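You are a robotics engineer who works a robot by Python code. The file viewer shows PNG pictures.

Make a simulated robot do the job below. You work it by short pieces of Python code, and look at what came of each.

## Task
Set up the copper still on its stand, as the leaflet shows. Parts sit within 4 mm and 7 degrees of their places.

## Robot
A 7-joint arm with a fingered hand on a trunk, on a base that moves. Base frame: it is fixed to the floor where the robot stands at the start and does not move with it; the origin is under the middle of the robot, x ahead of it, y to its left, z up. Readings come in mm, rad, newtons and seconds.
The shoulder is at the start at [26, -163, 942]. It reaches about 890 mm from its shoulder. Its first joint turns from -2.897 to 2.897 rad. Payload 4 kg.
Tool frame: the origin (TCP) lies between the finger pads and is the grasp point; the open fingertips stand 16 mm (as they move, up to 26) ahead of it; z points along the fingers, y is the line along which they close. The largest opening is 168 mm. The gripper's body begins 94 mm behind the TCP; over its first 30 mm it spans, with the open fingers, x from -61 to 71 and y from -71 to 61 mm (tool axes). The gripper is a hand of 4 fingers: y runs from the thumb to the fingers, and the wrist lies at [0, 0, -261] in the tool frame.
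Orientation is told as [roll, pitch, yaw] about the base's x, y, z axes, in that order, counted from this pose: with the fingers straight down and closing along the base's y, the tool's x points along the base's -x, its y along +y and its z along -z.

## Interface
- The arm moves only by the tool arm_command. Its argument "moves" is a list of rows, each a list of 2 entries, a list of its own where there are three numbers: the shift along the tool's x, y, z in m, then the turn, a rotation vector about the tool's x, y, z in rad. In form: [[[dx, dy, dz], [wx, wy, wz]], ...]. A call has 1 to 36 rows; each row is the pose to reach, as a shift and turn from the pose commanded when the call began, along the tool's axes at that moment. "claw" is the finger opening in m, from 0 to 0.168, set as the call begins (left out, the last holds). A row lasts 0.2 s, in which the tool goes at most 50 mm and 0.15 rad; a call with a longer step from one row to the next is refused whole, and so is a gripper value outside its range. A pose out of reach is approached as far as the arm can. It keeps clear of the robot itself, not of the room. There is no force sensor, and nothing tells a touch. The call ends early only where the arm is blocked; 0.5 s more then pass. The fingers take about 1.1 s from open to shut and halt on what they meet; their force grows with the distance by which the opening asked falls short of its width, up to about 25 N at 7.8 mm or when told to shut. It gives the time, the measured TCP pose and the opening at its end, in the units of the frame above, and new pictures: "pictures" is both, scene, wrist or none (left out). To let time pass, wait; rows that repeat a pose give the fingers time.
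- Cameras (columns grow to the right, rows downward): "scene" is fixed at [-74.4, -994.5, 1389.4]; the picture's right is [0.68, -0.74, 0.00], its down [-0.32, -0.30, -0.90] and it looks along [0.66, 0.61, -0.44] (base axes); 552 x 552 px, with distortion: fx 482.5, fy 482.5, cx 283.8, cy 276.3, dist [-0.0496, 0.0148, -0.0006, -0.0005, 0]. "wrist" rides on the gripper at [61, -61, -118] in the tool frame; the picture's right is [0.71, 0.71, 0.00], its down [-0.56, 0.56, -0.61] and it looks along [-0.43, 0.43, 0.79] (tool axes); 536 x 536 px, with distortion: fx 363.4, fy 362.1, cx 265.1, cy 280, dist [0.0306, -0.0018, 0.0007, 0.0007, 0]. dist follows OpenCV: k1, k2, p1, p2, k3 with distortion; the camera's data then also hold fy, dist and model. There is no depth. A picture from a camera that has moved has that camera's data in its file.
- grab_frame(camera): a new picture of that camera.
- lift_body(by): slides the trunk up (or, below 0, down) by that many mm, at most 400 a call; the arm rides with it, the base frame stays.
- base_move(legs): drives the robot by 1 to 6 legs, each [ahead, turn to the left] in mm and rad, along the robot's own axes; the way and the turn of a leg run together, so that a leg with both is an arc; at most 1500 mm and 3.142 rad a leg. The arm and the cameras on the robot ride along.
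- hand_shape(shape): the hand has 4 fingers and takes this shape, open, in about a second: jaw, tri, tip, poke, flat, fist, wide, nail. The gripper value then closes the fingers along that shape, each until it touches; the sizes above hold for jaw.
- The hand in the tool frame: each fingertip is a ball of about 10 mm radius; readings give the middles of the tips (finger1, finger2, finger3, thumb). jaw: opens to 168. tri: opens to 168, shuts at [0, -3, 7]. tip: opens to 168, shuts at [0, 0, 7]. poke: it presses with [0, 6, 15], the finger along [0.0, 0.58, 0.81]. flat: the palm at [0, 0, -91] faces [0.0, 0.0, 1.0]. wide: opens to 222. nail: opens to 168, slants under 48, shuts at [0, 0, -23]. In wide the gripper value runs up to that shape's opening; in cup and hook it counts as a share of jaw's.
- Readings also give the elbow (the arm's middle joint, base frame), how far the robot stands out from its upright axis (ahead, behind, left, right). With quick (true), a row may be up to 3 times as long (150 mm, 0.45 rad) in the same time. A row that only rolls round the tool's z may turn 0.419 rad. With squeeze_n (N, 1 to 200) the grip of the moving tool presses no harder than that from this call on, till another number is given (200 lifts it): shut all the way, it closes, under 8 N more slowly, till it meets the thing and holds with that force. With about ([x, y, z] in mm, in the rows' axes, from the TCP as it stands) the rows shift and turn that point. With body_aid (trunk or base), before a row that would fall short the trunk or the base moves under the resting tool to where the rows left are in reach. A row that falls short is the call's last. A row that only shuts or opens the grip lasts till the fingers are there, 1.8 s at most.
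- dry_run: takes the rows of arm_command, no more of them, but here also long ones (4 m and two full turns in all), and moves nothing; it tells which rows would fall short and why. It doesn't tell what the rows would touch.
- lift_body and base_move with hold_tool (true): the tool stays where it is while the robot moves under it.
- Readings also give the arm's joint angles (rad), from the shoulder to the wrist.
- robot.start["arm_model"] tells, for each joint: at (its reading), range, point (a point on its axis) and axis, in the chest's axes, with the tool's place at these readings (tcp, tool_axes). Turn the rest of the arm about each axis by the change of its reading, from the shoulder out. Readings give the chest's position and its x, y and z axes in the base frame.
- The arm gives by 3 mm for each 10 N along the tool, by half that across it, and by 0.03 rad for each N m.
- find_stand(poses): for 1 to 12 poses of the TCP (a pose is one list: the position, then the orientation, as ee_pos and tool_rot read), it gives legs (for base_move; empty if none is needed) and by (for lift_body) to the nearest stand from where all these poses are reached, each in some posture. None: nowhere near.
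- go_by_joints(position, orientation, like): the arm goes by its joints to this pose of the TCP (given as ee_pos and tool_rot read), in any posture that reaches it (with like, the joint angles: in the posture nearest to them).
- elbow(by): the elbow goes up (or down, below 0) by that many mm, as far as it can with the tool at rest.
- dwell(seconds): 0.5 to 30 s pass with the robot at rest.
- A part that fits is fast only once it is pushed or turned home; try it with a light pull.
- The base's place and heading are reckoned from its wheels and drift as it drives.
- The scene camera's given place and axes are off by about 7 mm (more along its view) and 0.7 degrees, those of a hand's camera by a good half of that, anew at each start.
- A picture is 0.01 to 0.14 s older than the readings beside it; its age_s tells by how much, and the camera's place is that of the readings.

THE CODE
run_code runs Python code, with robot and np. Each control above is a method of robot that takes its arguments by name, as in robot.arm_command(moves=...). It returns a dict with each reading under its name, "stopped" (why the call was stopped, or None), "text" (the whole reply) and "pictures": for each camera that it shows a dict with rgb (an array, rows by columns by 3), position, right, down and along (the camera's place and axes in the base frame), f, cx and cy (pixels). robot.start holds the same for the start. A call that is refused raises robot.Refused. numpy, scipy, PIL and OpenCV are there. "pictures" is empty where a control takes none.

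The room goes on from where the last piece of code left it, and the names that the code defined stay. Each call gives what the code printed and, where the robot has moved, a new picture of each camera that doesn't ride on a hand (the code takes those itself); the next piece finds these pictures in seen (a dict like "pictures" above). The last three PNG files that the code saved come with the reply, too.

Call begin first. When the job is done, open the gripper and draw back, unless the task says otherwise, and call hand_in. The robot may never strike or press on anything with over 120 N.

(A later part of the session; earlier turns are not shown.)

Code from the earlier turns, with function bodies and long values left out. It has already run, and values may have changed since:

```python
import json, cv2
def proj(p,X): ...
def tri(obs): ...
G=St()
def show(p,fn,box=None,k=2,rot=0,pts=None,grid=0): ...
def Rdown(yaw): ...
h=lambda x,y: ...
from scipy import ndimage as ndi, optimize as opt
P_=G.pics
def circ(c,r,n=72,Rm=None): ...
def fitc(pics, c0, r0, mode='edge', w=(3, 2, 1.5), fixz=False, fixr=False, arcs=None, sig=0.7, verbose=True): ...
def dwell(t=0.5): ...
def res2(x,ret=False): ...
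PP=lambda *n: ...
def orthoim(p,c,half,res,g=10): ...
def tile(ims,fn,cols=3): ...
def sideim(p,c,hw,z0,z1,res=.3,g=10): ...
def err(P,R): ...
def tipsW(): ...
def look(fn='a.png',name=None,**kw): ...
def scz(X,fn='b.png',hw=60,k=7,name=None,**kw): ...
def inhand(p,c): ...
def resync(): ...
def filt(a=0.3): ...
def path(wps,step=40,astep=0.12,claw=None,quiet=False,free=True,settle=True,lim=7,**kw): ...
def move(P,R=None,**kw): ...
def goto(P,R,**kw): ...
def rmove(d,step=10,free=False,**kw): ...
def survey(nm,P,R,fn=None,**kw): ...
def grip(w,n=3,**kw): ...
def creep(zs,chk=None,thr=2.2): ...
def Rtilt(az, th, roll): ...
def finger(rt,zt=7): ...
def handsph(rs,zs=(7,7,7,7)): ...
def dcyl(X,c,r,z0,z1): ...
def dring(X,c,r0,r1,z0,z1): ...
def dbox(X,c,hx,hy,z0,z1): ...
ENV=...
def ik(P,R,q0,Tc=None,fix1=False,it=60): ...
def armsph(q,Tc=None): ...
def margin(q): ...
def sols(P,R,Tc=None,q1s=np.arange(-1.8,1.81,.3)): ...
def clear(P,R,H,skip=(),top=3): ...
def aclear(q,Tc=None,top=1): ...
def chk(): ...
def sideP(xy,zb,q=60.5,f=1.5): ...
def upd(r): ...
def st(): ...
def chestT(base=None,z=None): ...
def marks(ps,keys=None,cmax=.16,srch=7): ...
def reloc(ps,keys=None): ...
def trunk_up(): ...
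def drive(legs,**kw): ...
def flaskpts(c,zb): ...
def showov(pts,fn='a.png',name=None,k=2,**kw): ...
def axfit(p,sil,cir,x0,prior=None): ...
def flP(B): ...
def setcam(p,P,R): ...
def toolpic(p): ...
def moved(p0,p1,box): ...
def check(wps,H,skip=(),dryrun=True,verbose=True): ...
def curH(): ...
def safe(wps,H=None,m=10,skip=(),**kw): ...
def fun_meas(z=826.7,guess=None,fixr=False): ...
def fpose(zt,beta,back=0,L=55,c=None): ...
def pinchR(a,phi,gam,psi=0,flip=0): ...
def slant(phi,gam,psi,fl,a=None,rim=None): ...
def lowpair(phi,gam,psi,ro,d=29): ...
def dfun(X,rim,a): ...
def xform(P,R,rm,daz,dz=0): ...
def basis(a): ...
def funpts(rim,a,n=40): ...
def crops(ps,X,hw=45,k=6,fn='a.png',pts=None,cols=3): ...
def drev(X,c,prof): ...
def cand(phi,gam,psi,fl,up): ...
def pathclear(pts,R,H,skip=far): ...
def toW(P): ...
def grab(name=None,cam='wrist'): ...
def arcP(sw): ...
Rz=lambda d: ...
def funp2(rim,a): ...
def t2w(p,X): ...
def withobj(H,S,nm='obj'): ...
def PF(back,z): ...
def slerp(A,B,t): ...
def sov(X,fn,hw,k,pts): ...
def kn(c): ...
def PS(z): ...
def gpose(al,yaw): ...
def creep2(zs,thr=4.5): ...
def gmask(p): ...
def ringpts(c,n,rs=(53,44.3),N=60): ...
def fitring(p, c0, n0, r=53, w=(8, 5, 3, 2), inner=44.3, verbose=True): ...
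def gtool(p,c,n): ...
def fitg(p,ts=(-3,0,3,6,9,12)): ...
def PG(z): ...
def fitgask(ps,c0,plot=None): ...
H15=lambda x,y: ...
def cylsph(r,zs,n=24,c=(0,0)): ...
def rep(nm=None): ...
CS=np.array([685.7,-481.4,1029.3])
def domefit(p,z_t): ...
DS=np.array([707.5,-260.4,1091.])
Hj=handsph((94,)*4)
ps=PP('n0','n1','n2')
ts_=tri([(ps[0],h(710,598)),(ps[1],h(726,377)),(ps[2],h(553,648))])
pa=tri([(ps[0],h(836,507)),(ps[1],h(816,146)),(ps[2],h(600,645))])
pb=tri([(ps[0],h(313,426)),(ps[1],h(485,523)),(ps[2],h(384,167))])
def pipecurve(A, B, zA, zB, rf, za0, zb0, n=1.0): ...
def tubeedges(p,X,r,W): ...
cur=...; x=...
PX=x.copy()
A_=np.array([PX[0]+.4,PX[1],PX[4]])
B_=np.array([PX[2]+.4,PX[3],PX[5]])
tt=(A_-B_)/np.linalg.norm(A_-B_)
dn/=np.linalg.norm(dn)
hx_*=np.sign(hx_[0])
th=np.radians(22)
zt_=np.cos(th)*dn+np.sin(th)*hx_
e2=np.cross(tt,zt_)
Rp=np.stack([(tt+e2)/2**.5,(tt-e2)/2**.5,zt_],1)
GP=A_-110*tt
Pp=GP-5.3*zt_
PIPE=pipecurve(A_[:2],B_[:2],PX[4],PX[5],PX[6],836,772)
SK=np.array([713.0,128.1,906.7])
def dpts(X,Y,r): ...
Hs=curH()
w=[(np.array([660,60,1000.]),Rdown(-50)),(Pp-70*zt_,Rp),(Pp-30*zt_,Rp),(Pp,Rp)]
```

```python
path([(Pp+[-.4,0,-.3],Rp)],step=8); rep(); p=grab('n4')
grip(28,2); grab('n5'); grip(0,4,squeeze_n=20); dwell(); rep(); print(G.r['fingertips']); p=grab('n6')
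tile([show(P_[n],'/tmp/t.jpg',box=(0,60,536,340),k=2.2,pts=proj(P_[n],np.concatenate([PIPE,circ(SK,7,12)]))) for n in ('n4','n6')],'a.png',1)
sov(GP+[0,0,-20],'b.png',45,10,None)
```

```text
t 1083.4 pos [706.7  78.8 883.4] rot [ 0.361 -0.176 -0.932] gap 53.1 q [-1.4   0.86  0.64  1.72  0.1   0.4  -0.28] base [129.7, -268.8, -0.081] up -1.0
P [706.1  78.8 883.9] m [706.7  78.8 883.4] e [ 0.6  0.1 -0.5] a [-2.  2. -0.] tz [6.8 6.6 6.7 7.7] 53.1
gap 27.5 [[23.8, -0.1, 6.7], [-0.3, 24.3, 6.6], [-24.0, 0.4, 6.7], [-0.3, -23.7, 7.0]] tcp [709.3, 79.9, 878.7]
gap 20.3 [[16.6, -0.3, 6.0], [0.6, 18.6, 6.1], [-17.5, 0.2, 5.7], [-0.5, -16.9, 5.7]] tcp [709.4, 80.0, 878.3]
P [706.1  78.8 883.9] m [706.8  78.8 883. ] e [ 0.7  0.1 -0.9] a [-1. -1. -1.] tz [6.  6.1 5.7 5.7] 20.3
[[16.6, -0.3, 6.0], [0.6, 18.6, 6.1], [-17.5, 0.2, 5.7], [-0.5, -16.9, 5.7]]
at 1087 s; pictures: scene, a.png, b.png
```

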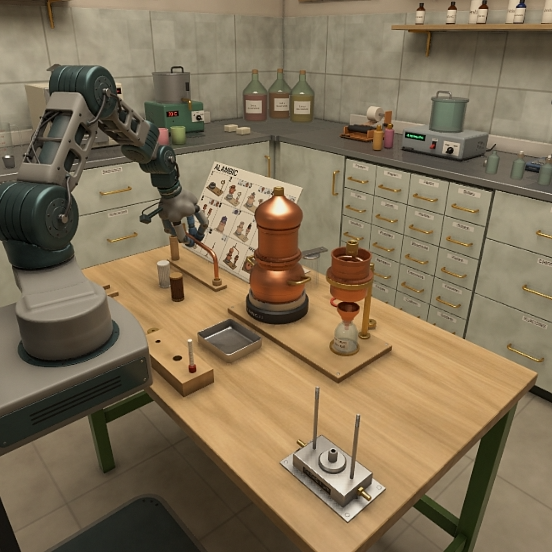

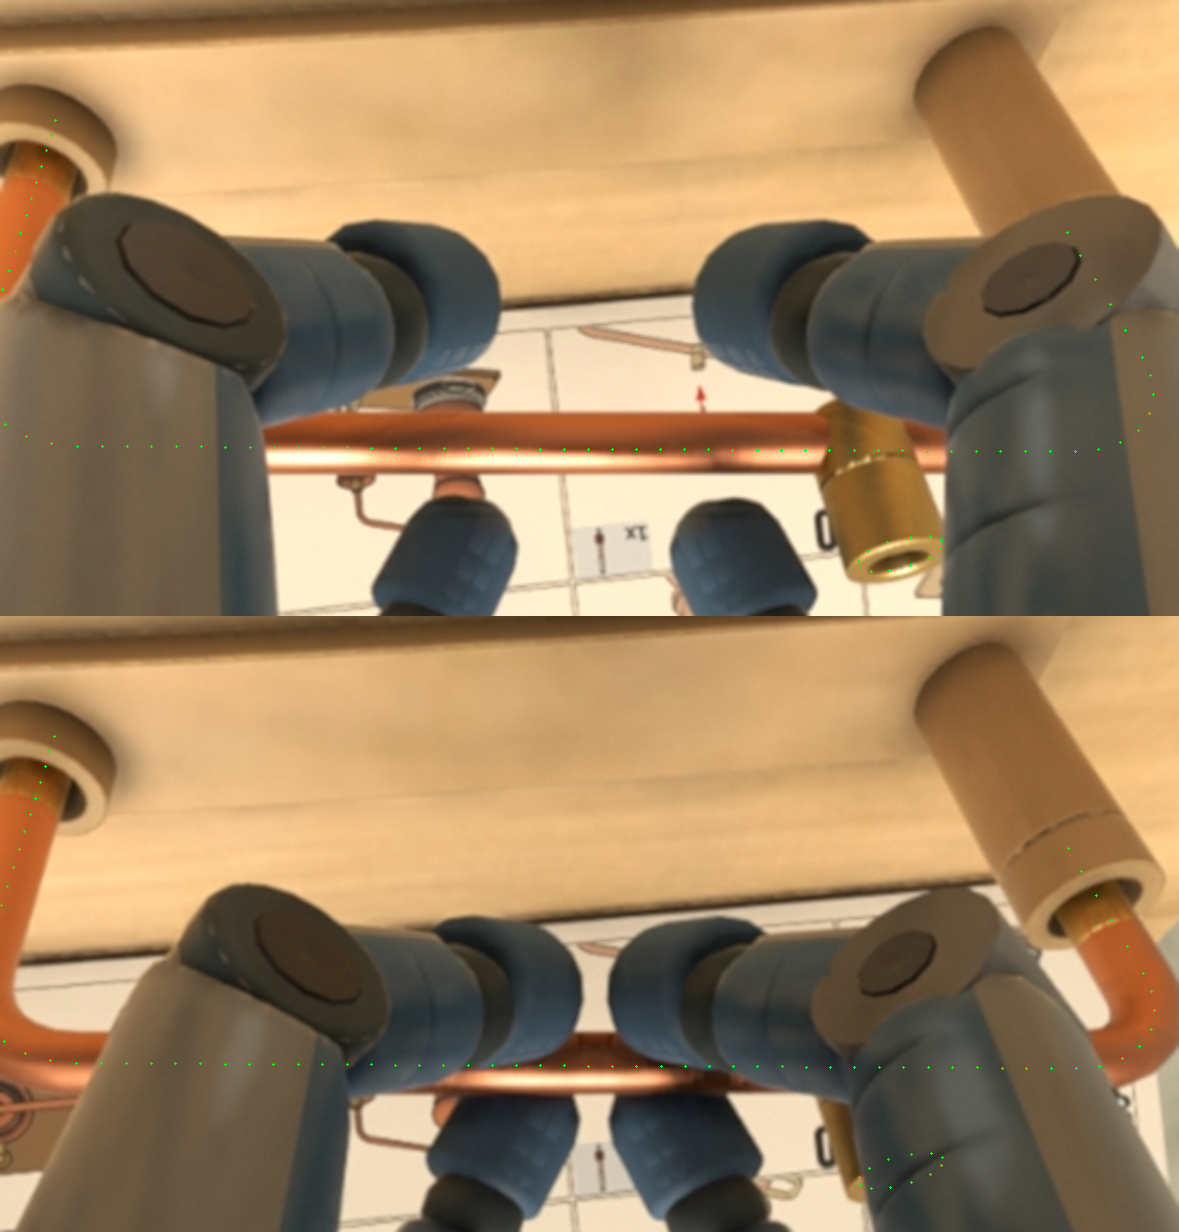

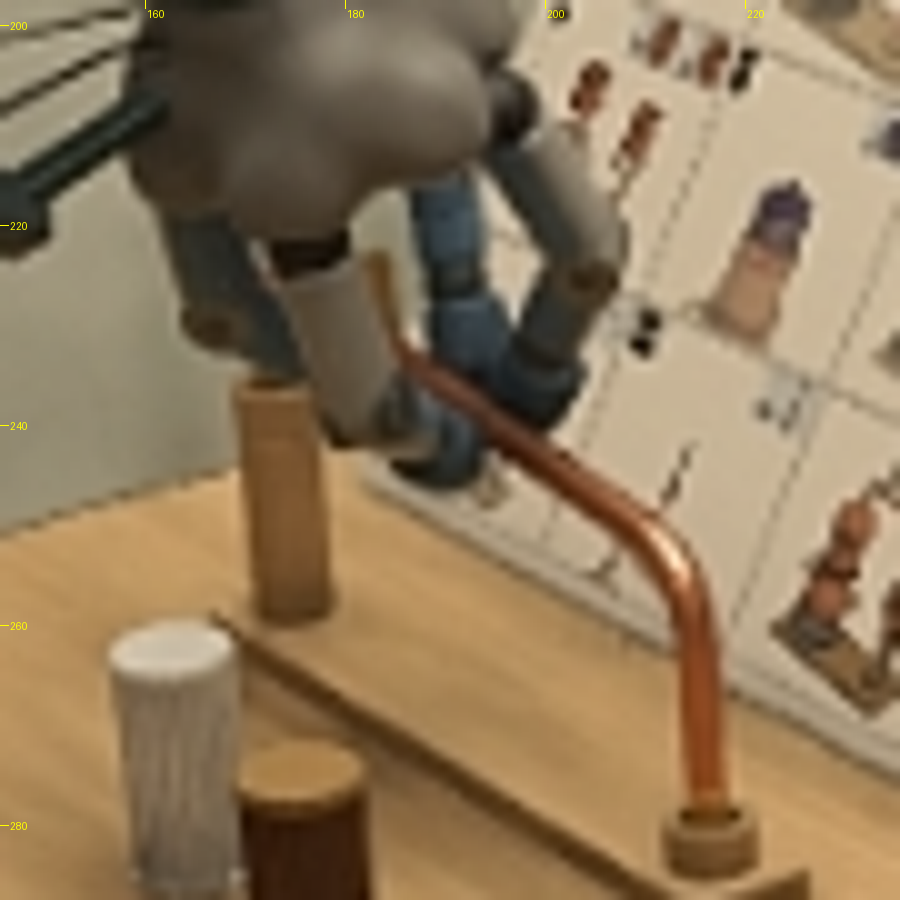

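```python
p0=P_['n6']; PIPE_t=(PIPE-p0['tcp'])@p0['R']; SK_t=(SK-p0['tcp'])@p0['R']; UP_t=p0['R'].T@np.array([0,0,1.])
rmove([0,0,6],step=2); rep(); grab('n7')
rmove([0,0,19],step=3); rep(); grab('n8'); print(G.r['fingertips'])
tile([show(P_[n],'/tmp/t.jpg',box=(0,60,536,290),k=2.6,pts=proj(P_[n],t2w(P_[n],PIPE_t))) for n in ('n7','n8')],'a.png',1)
sov(GP+[0,0,0],'b.png',45,10,None)
```

```text
t 1088.0 pos [707.2  79.6 890.5] rot [ 0.365 -0.177 -0.931] gap 20.3 q [-1.4   0.86  0.62  1.72  0.1   0.41 -0.28] base [129.7, -268.8, -0.081] up -1.0
P [706.1  78.8 889.9] m [707.2  79.6 890.5] e [1.1 0.9 0.6] a [-0. -2.  2.] tz [6.  6.1 5.7 5.7] 20.3
t 1090.2 pos [706.5  77.3 908.6] rot [ 0.365 -0.177 -0.931] gap 20.3 q [-1.39  0.86  0.58  1.71  0.1   0.46 -0.28] base [129.7, -268.8, -0.081] up -1.0
P [706.1  78.8 908.9] m [706.5  77.3 908.6] e [ 0.4 -1.4 -0.3] a [-0. -2.  2.] tz [6.  6.1 5.7 5.7] 20.3
[[16.6, -0.3, 6.0], [0.6, 18.6, 6.1], [-17.5, 0.2, 5.7], [-0.5, -16.9, 5.7]]
at 1090 s; pictures: scene, a.png, b.png
```

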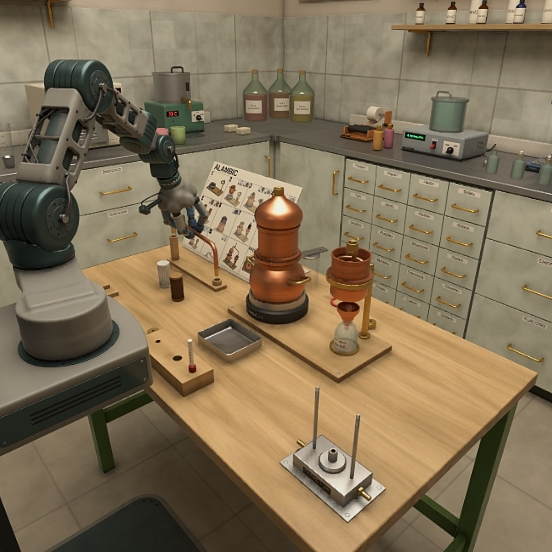

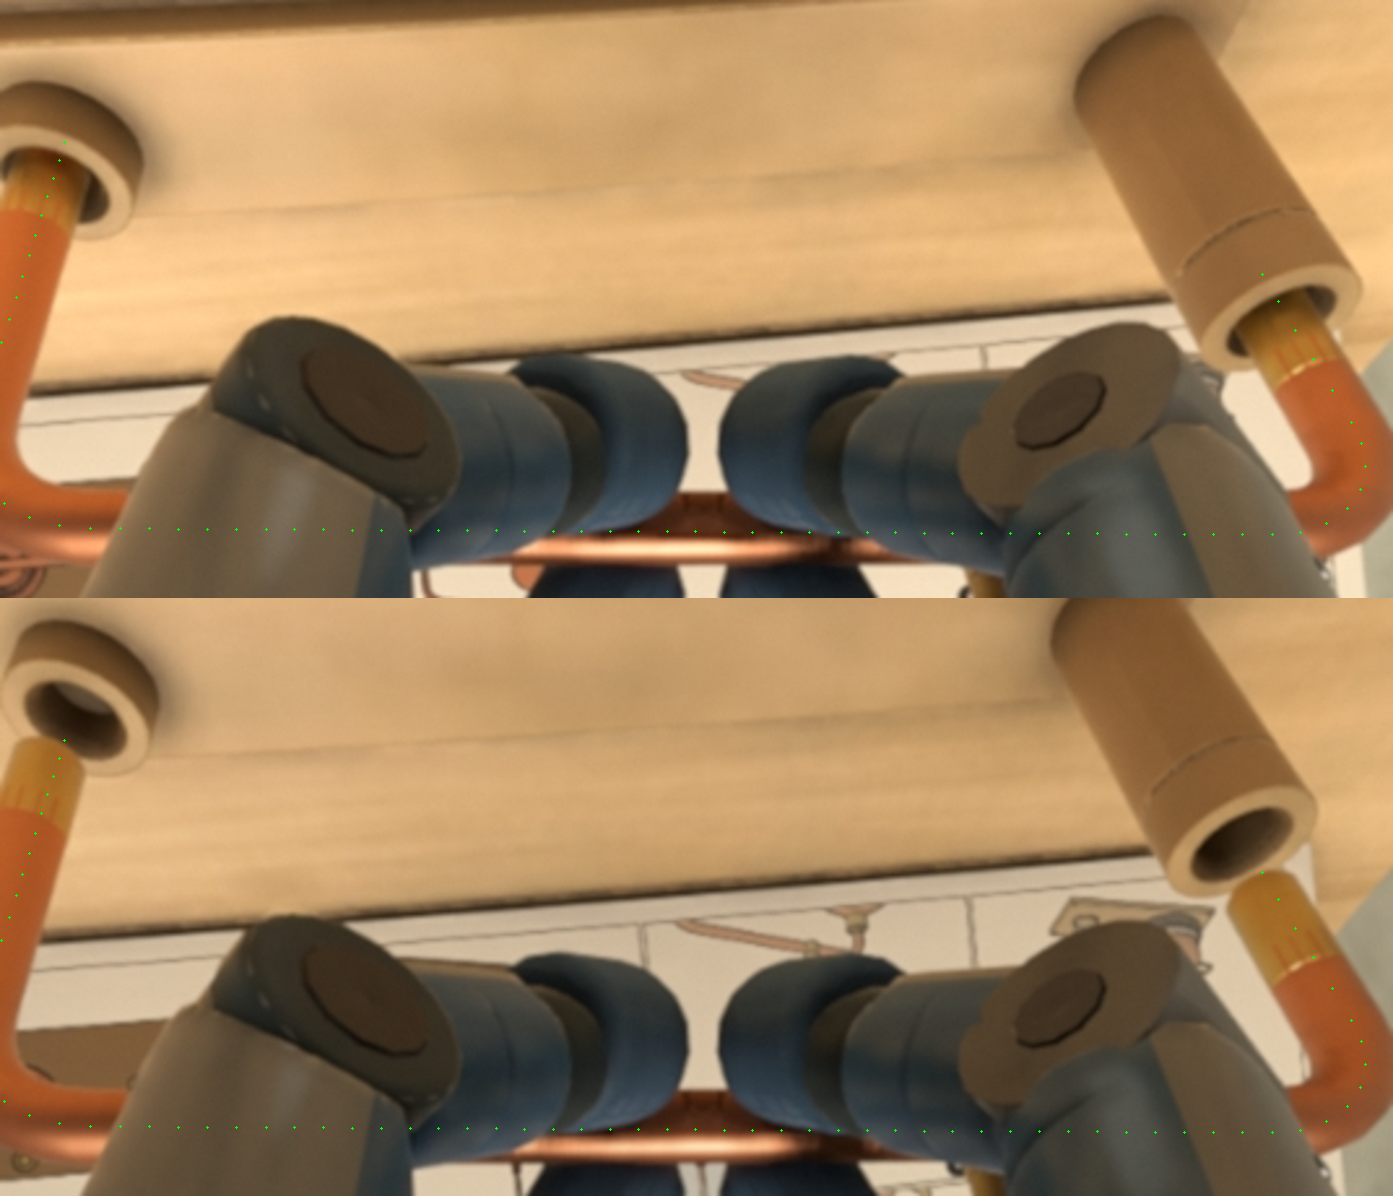

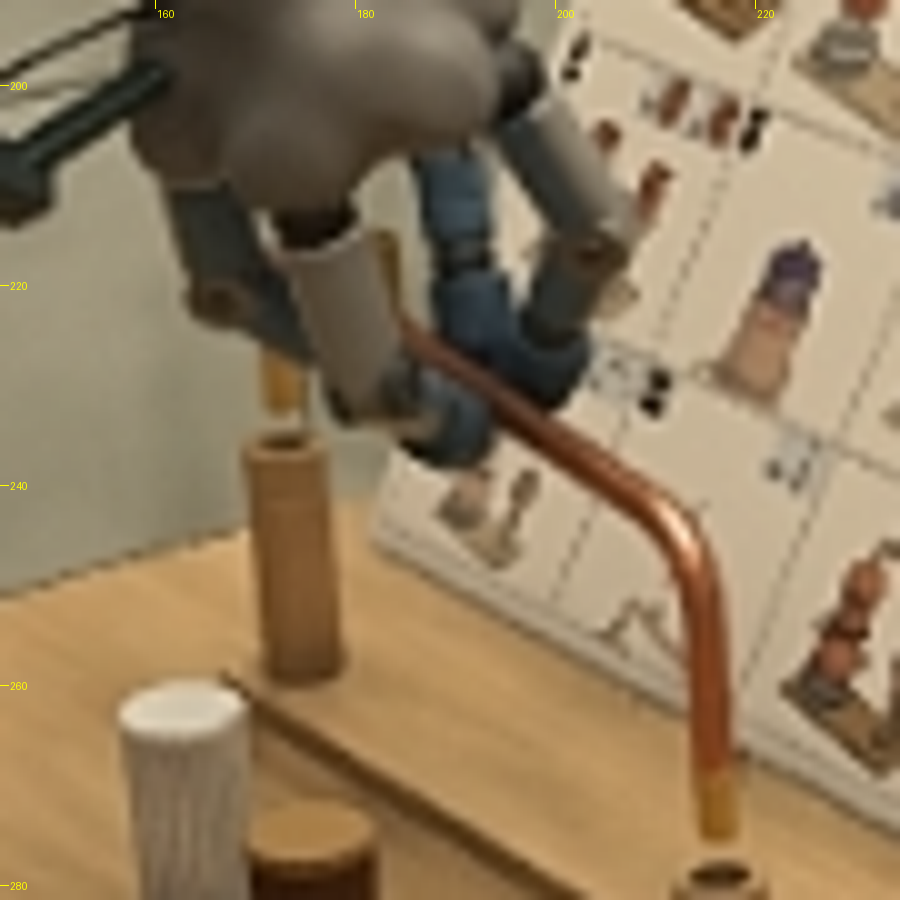

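```python
ENV['pipe']=lambda X:np.minimum(dcyl(X,A_,13,764,851),dcyl(X,B_,13,764,790))
TA=np.array([A_[0],A_[1],837.]); TB=np.array([B_[0],B_[1],775.]); TA_t=(TA-p0['tcp'])@p0['R']; TB_t=(TB-p0['tcp'])@p0['R']
yaw=np.degrees(np.arctan2(*(DS-CS)[1::-1])-np.arctan2(*(TA-TB)[1::-1])); print('yaw',yaw)
Rp2=Rz(yaw)@p0['R']; mid_t=(TA_t+TB_t)/2; MID=(DS+CS)/2
def PPI(hgt): return MID+[0,0,hgt]-Rp2@mid_t     # hgt: tips above socket mouths
print(PPI(0)+Rp2@TA_t-DS,PPI(0)+Rp2@TB_t-CS)
HP=withobj(curH(),np.c_[PIPE_t,np.full(len(PIPE_t),6)],'pipe')
w=[(G.P+[-20,0,60],Rp),(np.array([610,20,1150.]),Rp2),(PPI(25)+[-95,10,0],Rp2),(PPI(25),Rp2),(PPI(14),Rp2)]
print(check(w,HP)); safe(w,HP,m=3,step=22)
sk=np.concatenate([circ(DS,10.5,20),circ(CS,10.5,20)])
p=grab('n9'); rep(); show(p,'a.png',box=(0,40,536,290),k=2.6,pts=proj(p,np.concatenate([t2w(p,PIPE_t),sk])))
sov(MID+[0,0,30],'b.png',70,7,None)
```

```text
yaw -0.49256436076141813
[0.133 1.346 0.15 ] [-0.133 -1.346 -0.15 ]
[686.  79. 969.] [(9.8, 'pipe', 'pipe'), (35.8, 'table', 'pipe')]
[ 610.   20. 1150.] [(70.6, 'pipe', 'pipe'), (75.4, 'brown', 'pipe')]
[ 600. -358. 1163.] [(48.7, 'dome', 'pipe'), (64.8, 'col', 'pipe')]
[ 695. -368. 1163.] [(12.2, 'coil', 'pipe'), (18.2, 'dome', 'pipe')]
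[ 695. -368. 1152.] [(1.2, 'coil', 'pipe'), (7.2, 'dome', 'pipe')]
every row is in reach
1.2
[686.  79. 969.] [(9.8, 'pipe', 'pipe'), (35.8, 'table', 'pipe')]
[ 610.   20. 1150.] [(70.6, 'pipe', 'pipe'), (75.4, 'brown', 'pipe')]
[ 600. -358. 1163.] [(48.7, 'dome', 'pipe'), (64.8, 'col', 'pipe')]
[ 695. -368. 1163.] [(12.2, 'coil', 'pipe'), (18.2, 'dome', 'pipe')]
[ 695. -368. 1152.] [(1.2, 'coil', 'pipe'), (7.2, 'dome', 'pipe')]
Traceback (most recent call last):
  File "code209", line 9, in <module>
    print(check(w,HP)); safe(w,HP,m=3,step=22)
                        ~~~~^^^^^^^^^^^^^^^^^^
  File "code58", line 16, in safe
    if w<m: check(wps,H or curH(),skip,dryrun=False); raise RuntimeError('clearance %s'%w)
                                                      ^^^^^^^^^^^^^^^^^^^^^^^^^^^^^^^^^^^^
RuntimeError: clearance 1.2
at 1090 s; pictures: scene
```

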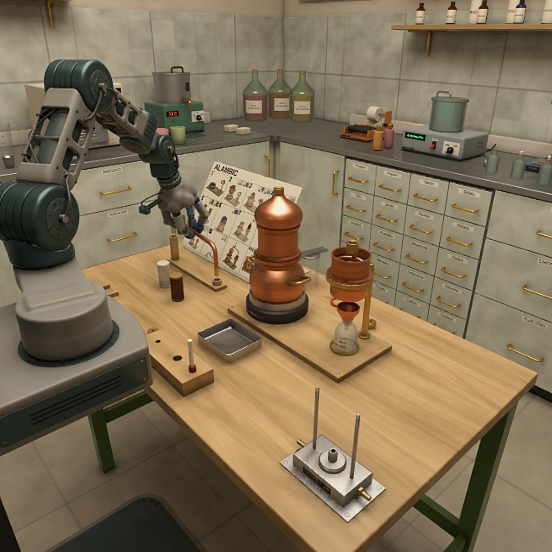

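```python
path(w[:3],step=22,settle=False,quiet=True); path(w[3:],step=12)
sk=np.concatenate([circ(DS,10.5,20),circ(CS,10.5,20)])
p=grab('n9'); rep(); show(p,'a.png',box=(0,40,536,290),k=2.6,pts=proj(p,np.concatenate([t2w(p,PIPE_t),sk])))
sov(MID+[0,0,30],'b.png',70,7,None)
```

```text
t 1099.7 pos [ 694.7 -369.4 1151.4] rot [ 0.365 -0.174 -0.94 ] gap 19.9 q [-0.59  1.34  0.1   1.52 -0.94  1.14 -0.56] base [129.7, -268.8, -0.081] up -1.0
P [ 694.9 -368.4 1151.6] m [ 694.7 -369.4 1151.4] e [-0.2 -1.  -0.2] a [2. 1. 1.] tz [5.  6.1 5.9 5.7] 19.9
at 1100 s; pictures: scene, a.png, b.png
```

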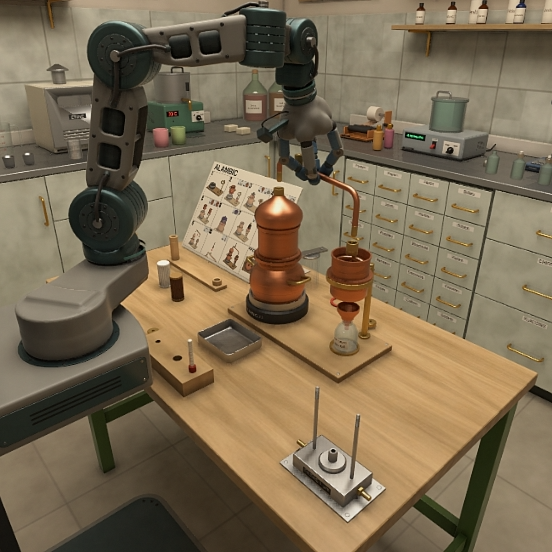

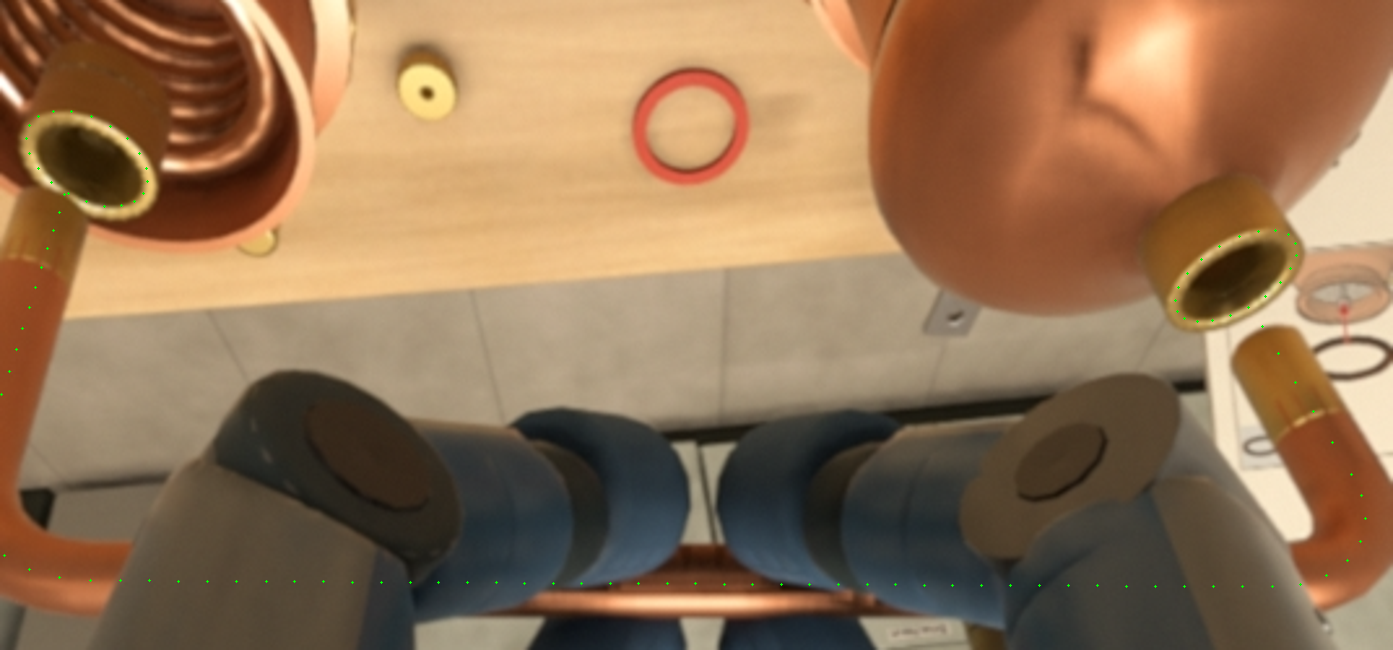

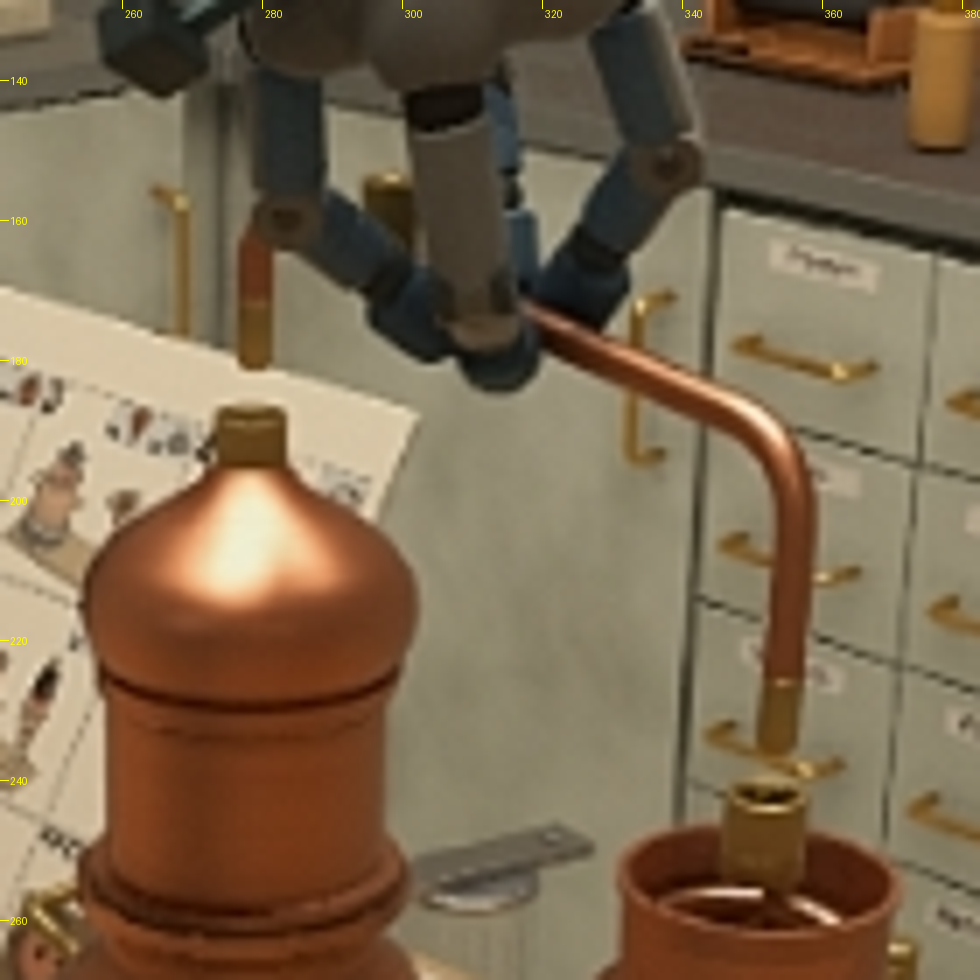

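```python
p=P_['n9']; s=P_['sc']
def legpts(TAw,TBw): return np.concatenate([circ(TAw+[0,0,z],5.8,16) for z in (1,19)]+[circ(TBw+[0,0,z],5.8,16) for z in (1,19)])
TAw=t2w(p,TA_t)[0]; TBw=t2w(p,TB_t)[0]; print(TAw-DS,TBw-CS)
ims=[]
for q,hw,k in ((p,35,7),(s,14,17.5)):
    for X in (TAw,TBw):
        u,v=proj(q,X)[0].astype(int); u=min(max(u,hw),q['rgb'].shape[1]-hw); ims.append(show(q,'/tmp/t.jpg',box=(u-hw,v-hw,u+hw,v+hw),k=k,grid=10,pts=proj(q,np.concatenate([legpts(TAw,TBw),circ(DS,12,20),circ(CS,12,20)]))))
tile(ims,'a.png',2)
```

```text
[-0.259 -0.378 14.322] [-0.183 -2.939 13.427]
at 1100 s; pictures: a.png
```

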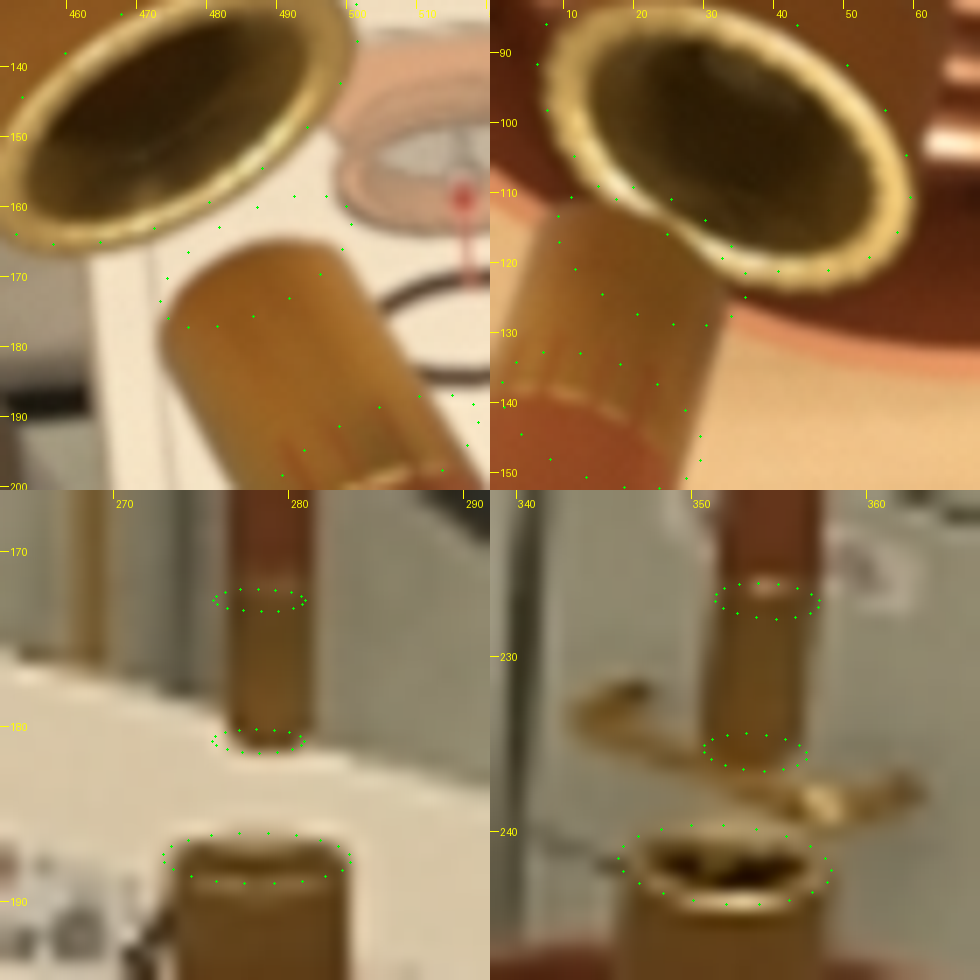

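```python
def legview(nm,fn='a.png'):
    p=grab(nm); s=grab('sc','scene'); TAw=t2w(p,TA_t)[0]; TBw=t2w(p,TB_t)[0]; print('A',(TAw-DS).round(1),'B',(TBw-CS).round(1)); ims=[]
    for q,hw,k in ((p,35,7),(s,14,17.5)):
        for X in (DS,CS):
            u,v=proj(q,X+[0,0,5])[0].astype(int); u=min(max(u,hw),q['rgb'].shape[1]-hw); ims.append(show(q,'/tmp/t.jpg',box=(u-hw,v-hw,u+hw,v+hw),k=k,grid=10,pts=proj(q,np.concatenate([legpts(TAw,TBw),circ(DS,12,20),circ(CS,12,20)]))))
    tile(ims,fn,2); return p
TA_t=TA_t+p['R'].T@np.array([0.7,-1.0,0]); TB_t=TB_t+p['R'].T@np.array([-1.3,-0.35,0])
a_=Rp2@(TA_t-TB_t); yaw=np.degrees(np.arctan2(*(DS-CS)[1::-1])-np.arctan2(a_[1],a_[0])); print(yaw,np.hypot(*a_[:2]))
Rp2=Rz(yaw)@Rp2; mid_t=(TA_t+TB_t)/2; print(PPI(4))
move(PPI(4),Rp2,step=4); rep(); p=legview('n10')
```

```text
0.524461080103897 224.3337726065055
[ 695.32  -367.292 1141.641]
t 1101.3 pos [ 695.3 -367.6 1142.2] rot [ 0.365 -0.174 -0.94 ] gap 20.0 q [-0.63  1.37  0.1   1.56 -0.87  1.12 -0.64] base [129.7, -268.8, -0.081] up -1.0
P [ 695.3 -367.4 1141.8] m [ 695.3 -367.6 1142.2] e [-0.  -0.2  0.4] a [ 2.  1. -5.] tz [5.4 6.1 5.9 5.7] 20.0
A [0.3 1.3 4.7] B [-1.6 -0.6  3.8]
at 1101 s; pictures: scene, a.png
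```

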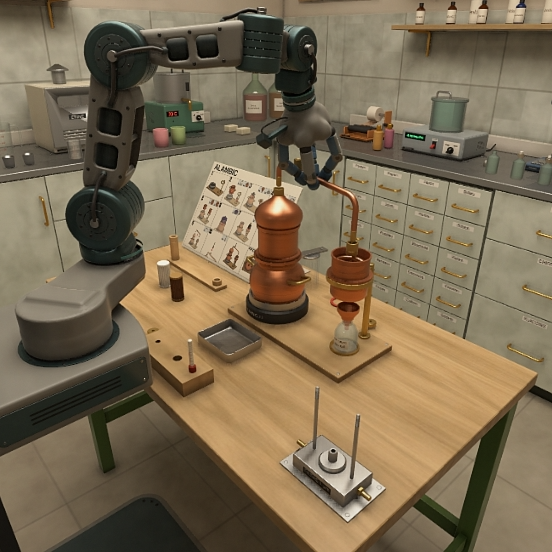

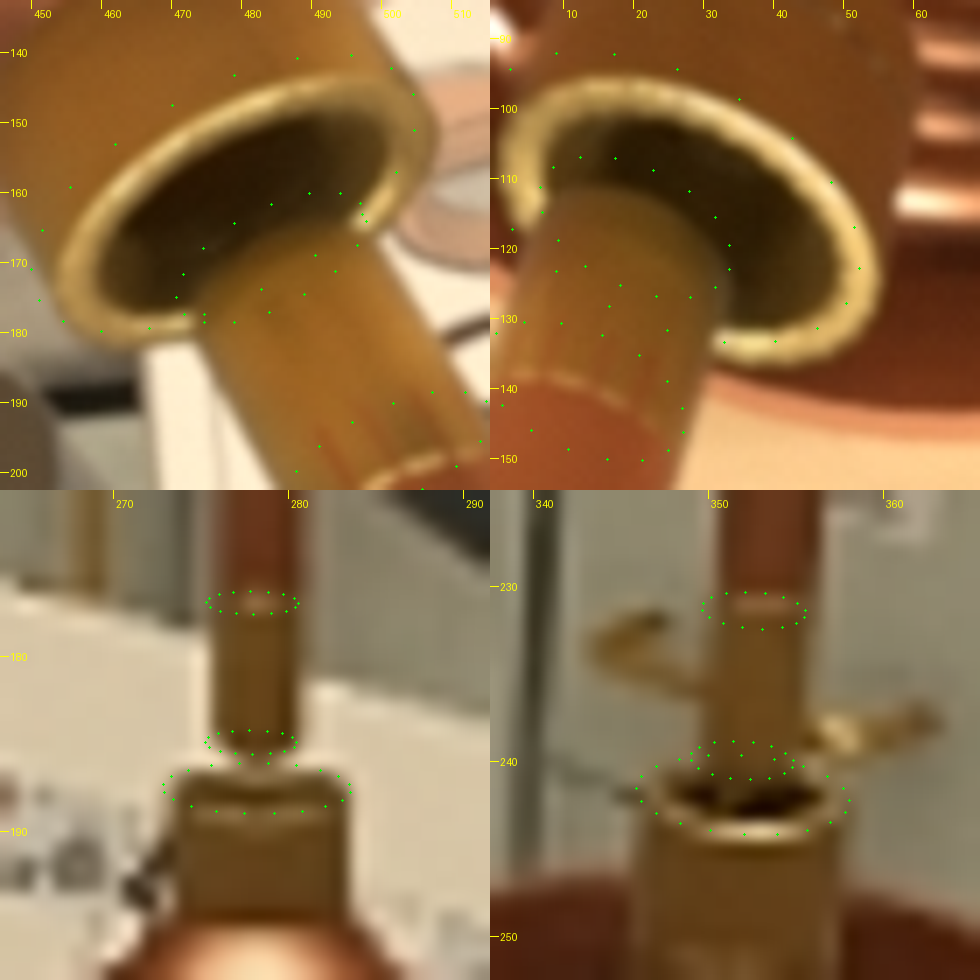

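```python
import inspect
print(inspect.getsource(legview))
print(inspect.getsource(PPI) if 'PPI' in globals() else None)
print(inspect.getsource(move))
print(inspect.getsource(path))
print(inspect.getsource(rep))
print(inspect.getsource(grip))
rep()
```

```text
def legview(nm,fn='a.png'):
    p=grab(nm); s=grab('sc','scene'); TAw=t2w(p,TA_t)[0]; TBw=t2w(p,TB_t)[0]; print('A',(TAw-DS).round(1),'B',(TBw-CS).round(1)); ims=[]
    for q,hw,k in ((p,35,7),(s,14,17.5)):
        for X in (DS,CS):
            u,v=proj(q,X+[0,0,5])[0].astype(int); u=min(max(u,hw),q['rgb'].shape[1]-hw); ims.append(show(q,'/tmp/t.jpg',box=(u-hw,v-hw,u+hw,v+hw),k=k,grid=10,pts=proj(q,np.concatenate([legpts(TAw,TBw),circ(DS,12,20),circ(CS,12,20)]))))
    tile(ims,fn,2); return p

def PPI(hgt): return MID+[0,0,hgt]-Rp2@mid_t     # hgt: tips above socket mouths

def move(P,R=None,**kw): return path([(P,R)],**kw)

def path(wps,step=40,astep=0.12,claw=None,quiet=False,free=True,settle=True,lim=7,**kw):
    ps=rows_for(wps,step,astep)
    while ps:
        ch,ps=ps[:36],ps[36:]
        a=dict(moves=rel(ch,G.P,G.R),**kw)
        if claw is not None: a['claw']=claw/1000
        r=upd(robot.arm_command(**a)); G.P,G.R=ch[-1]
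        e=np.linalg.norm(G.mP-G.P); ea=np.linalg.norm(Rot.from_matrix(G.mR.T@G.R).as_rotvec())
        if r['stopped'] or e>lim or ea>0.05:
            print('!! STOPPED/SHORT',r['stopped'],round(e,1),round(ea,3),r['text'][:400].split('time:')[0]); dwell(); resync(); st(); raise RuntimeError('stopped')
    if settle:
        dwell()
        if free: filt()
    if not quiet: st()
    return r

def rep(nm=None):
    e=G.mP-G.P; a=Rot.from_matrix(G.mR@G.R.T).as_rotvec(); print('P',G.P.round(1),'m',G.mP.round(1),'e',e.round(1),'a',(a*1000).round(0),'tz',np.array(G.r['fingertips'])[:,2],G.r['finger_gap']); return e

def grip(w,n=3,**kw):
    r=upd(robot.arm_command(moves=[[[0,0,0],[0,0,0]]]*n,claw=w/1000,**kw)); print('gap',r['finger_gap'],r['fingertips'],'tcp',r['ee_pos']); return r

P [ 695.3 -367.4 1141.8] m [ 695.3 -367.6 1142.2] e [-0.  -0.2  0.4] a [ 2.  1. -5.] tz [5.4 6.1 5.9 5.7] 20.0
at 1101 s; pictures: none, as the robot has not moved
```

```python
p=legview('L0'); look('b.png','L0b',2) if False else None
show(p,'b.png',k=2)
```

```text
A [0.3 1.3 4.7] B [-1.6 -0.6  3.8]
at 1101 s; pictures: a.png, b.png
```

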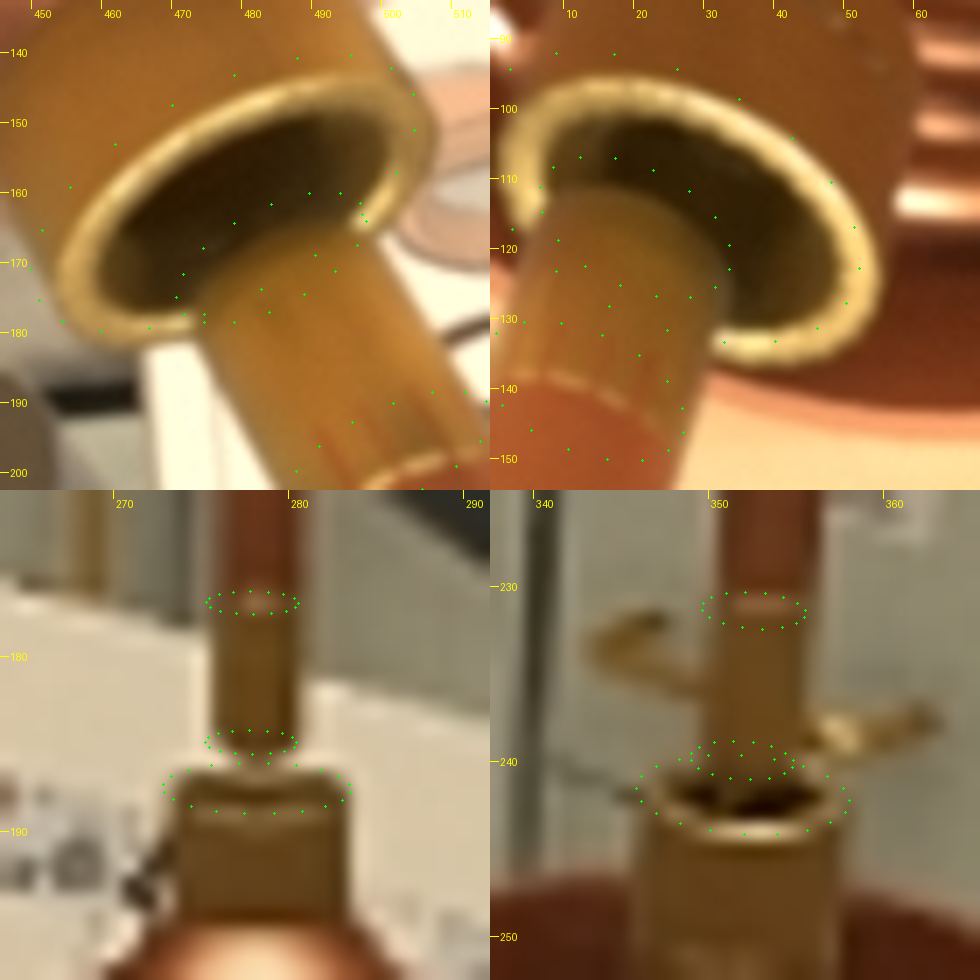

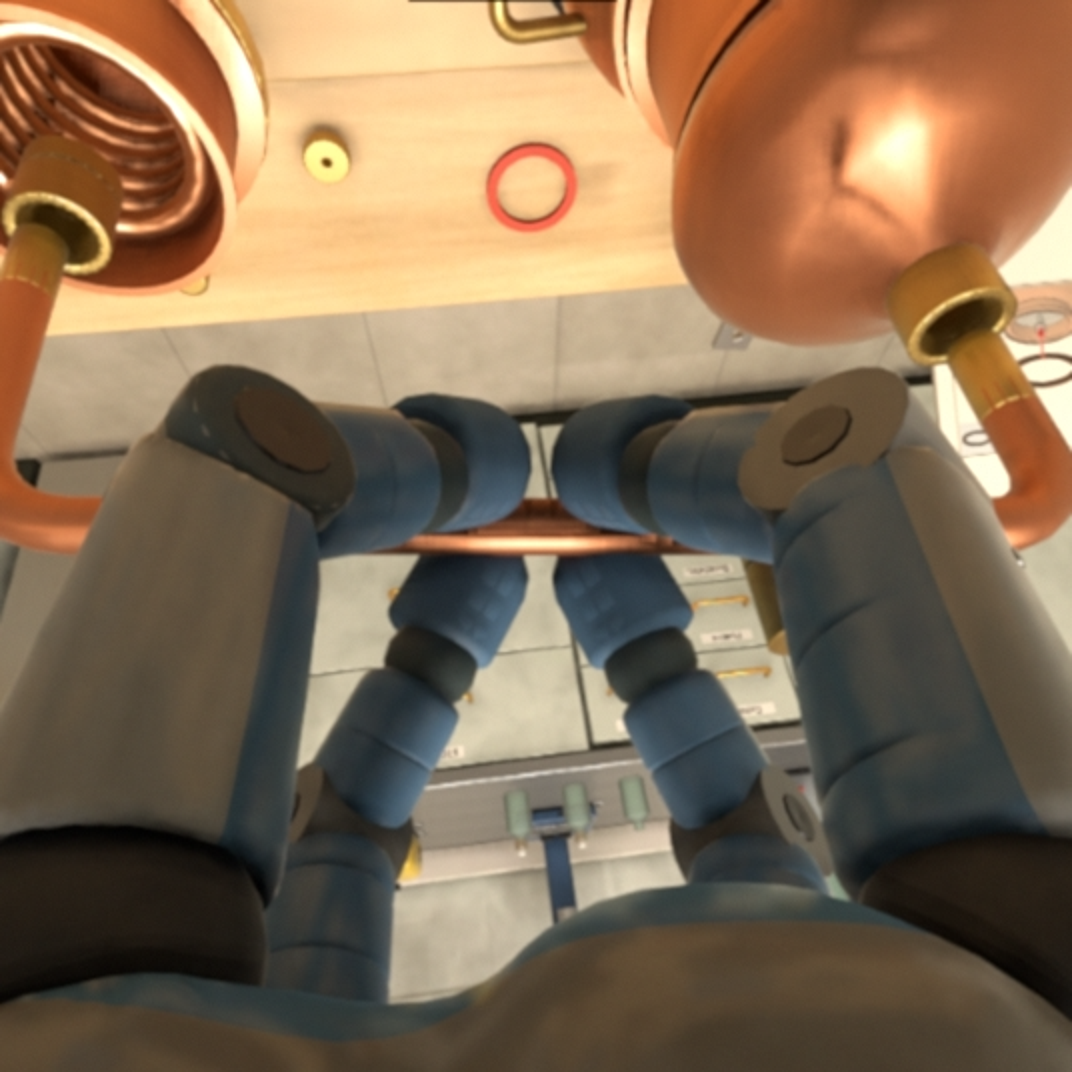

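```python
for hh in (0,-3,-6):
    move(PPI(hh)+[0.4,0,0],Rp2,step=2,free=False,quiet=True); e=rep()
    if e[2]>2.6: break
p=legview('L1')
```

```text
P [ 695.7 -367.3 1137.6] m [ 694.6 -368.5 1136.7] e [-1.1 -1.2 -0.9] a [2. 0. 3.] tz [5.1 6.1 5.9 5.8] 19.5
P [ 695.7 -367.3 1134.6] m [ 694.2 -368.6 1134.5] e [-1.5 -1.3 -0.1] a [ 2. -0.  3.] tz [4.6 6.1 5.9 5. ] 19.8
P [ 695.7 -367.3 1131.6] m [ 695.2 -367.5 1132.1] e [-0.5 -0.2  0.5] a [2. 1. 3.] tz [4.6 6.1 5.9 5.1] 19.4
A [-0.6  1.4 -5.7] B [-0.3 -0.9 -6.3]
at 1106 s; pictures: scene, a.png
```

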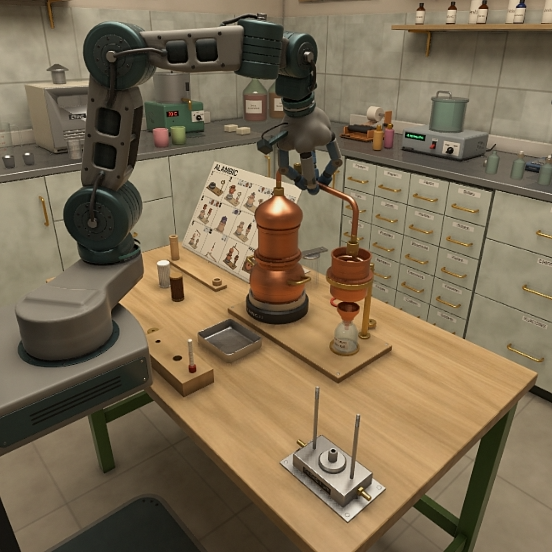

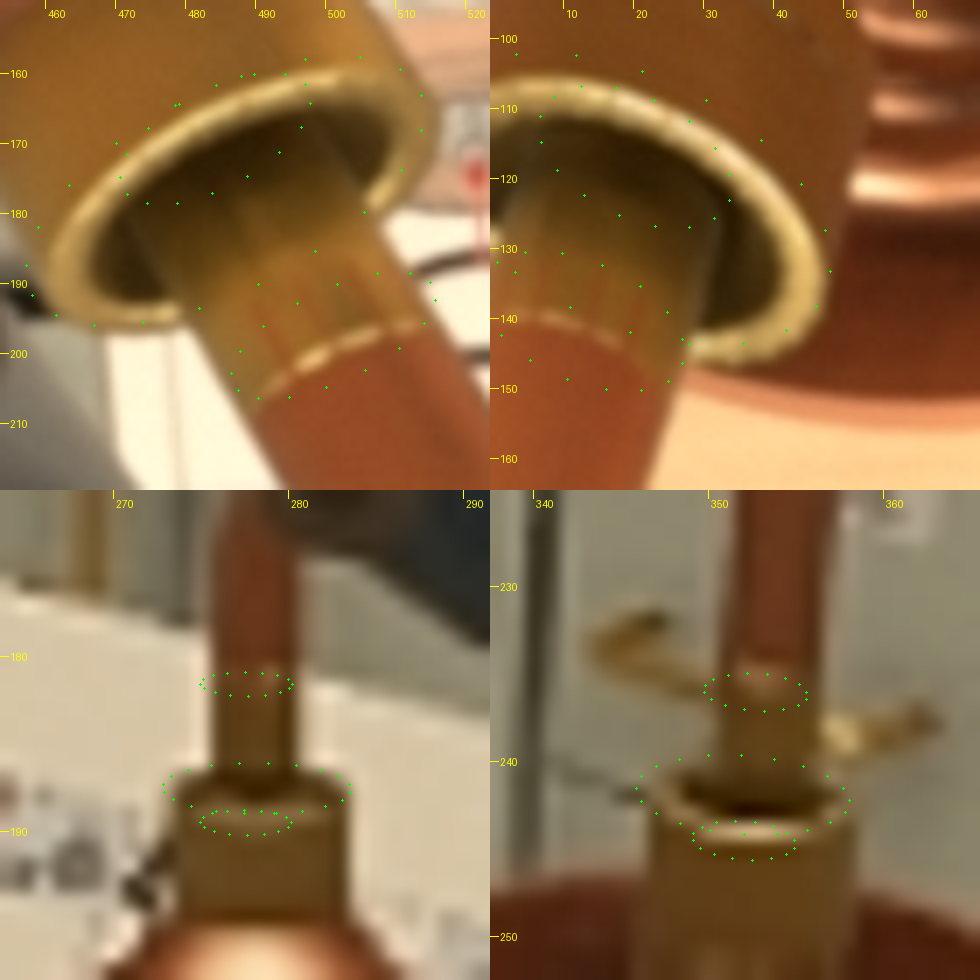

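```python
for hh in (-9,-12,-14,-16,-18):
    move(PPI(hh)+[0.4,0,0],Rp2,step=2,free=False,quiet=True); e=rep()
    if e[2]>2.4: break
p=legview('L2')
```

```text
P [ 695.7 -367.3 1128.6] m [ 695.9 -367.2 1127.4] e [ 0.2  0.1 -1.2] a [ 2. -0.  1.] tz [4.6 6.1 5.9 4.9] 19.8
P [ 695.7 -367.3 1125.6] m [ 694.7 -366.2 1125. ] e [-1.   1.1 -0.6] a [2. 1. 3.] tz [4.6 6.1 5.9 4.9] 20.2
P [ 695.7 -367.3 1123.6] m [ 694.2 -367.4 1122.2] e [-1.5 -0.1 -1.4] a [1. 2. 2.] tz [4.6 6.1 5.9 4.9] 20.2
P [ 695.7 -367.3 1121.6] m [ 693.8 -367.4 1120.6] e [-1.9 -0.1 -1. ] a [1. 2. 2.] tz [4.6 6.1 5.9 4.9] 20.2
P [ 695.7 -367.3 1119.6] m [ 693.5 -367.4 1120.3] e [-2.2 -0.1  0.7] a [-0. -1. -0.] tz [4.6 6.1 5.9 4.9] 19.9
A [ -1.    0.6 -15.9] B [ -0.9  -1.6 -16.4]
at 1112 s; pictures: scene, a.png
```

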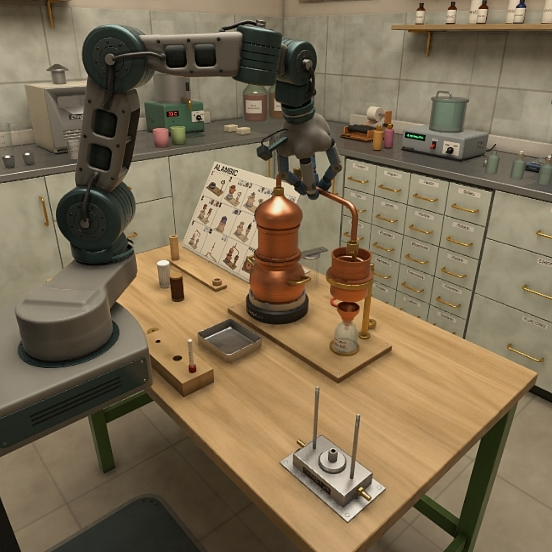

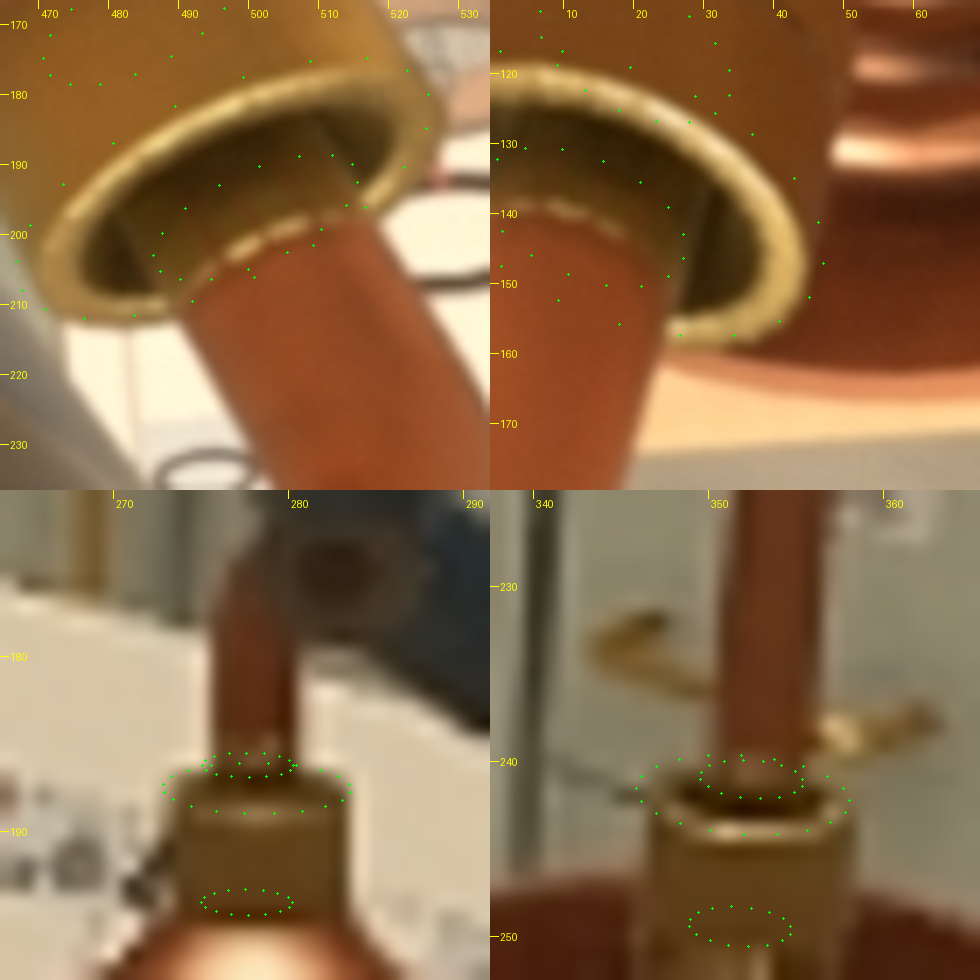

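```python
move(PPI(-20)+[0.8,0,0],Rp2,step=2,free=False,quiet=True); e=rep()
p=legview('L3')
```

```text
P [ 696.1 -367.3 1117.6] m [ 693.5 -367.4 1120.2] e [-2.6 -0.1  2.6] a [ 2. -5. -1.] tz [4.9 6.1 5.9 4.9] 20.0
A [ -0.9   0.7 -15.9] B [ -0.6  -1.5 -16.6]
at 1114 s; pictures: scene, a.png
```

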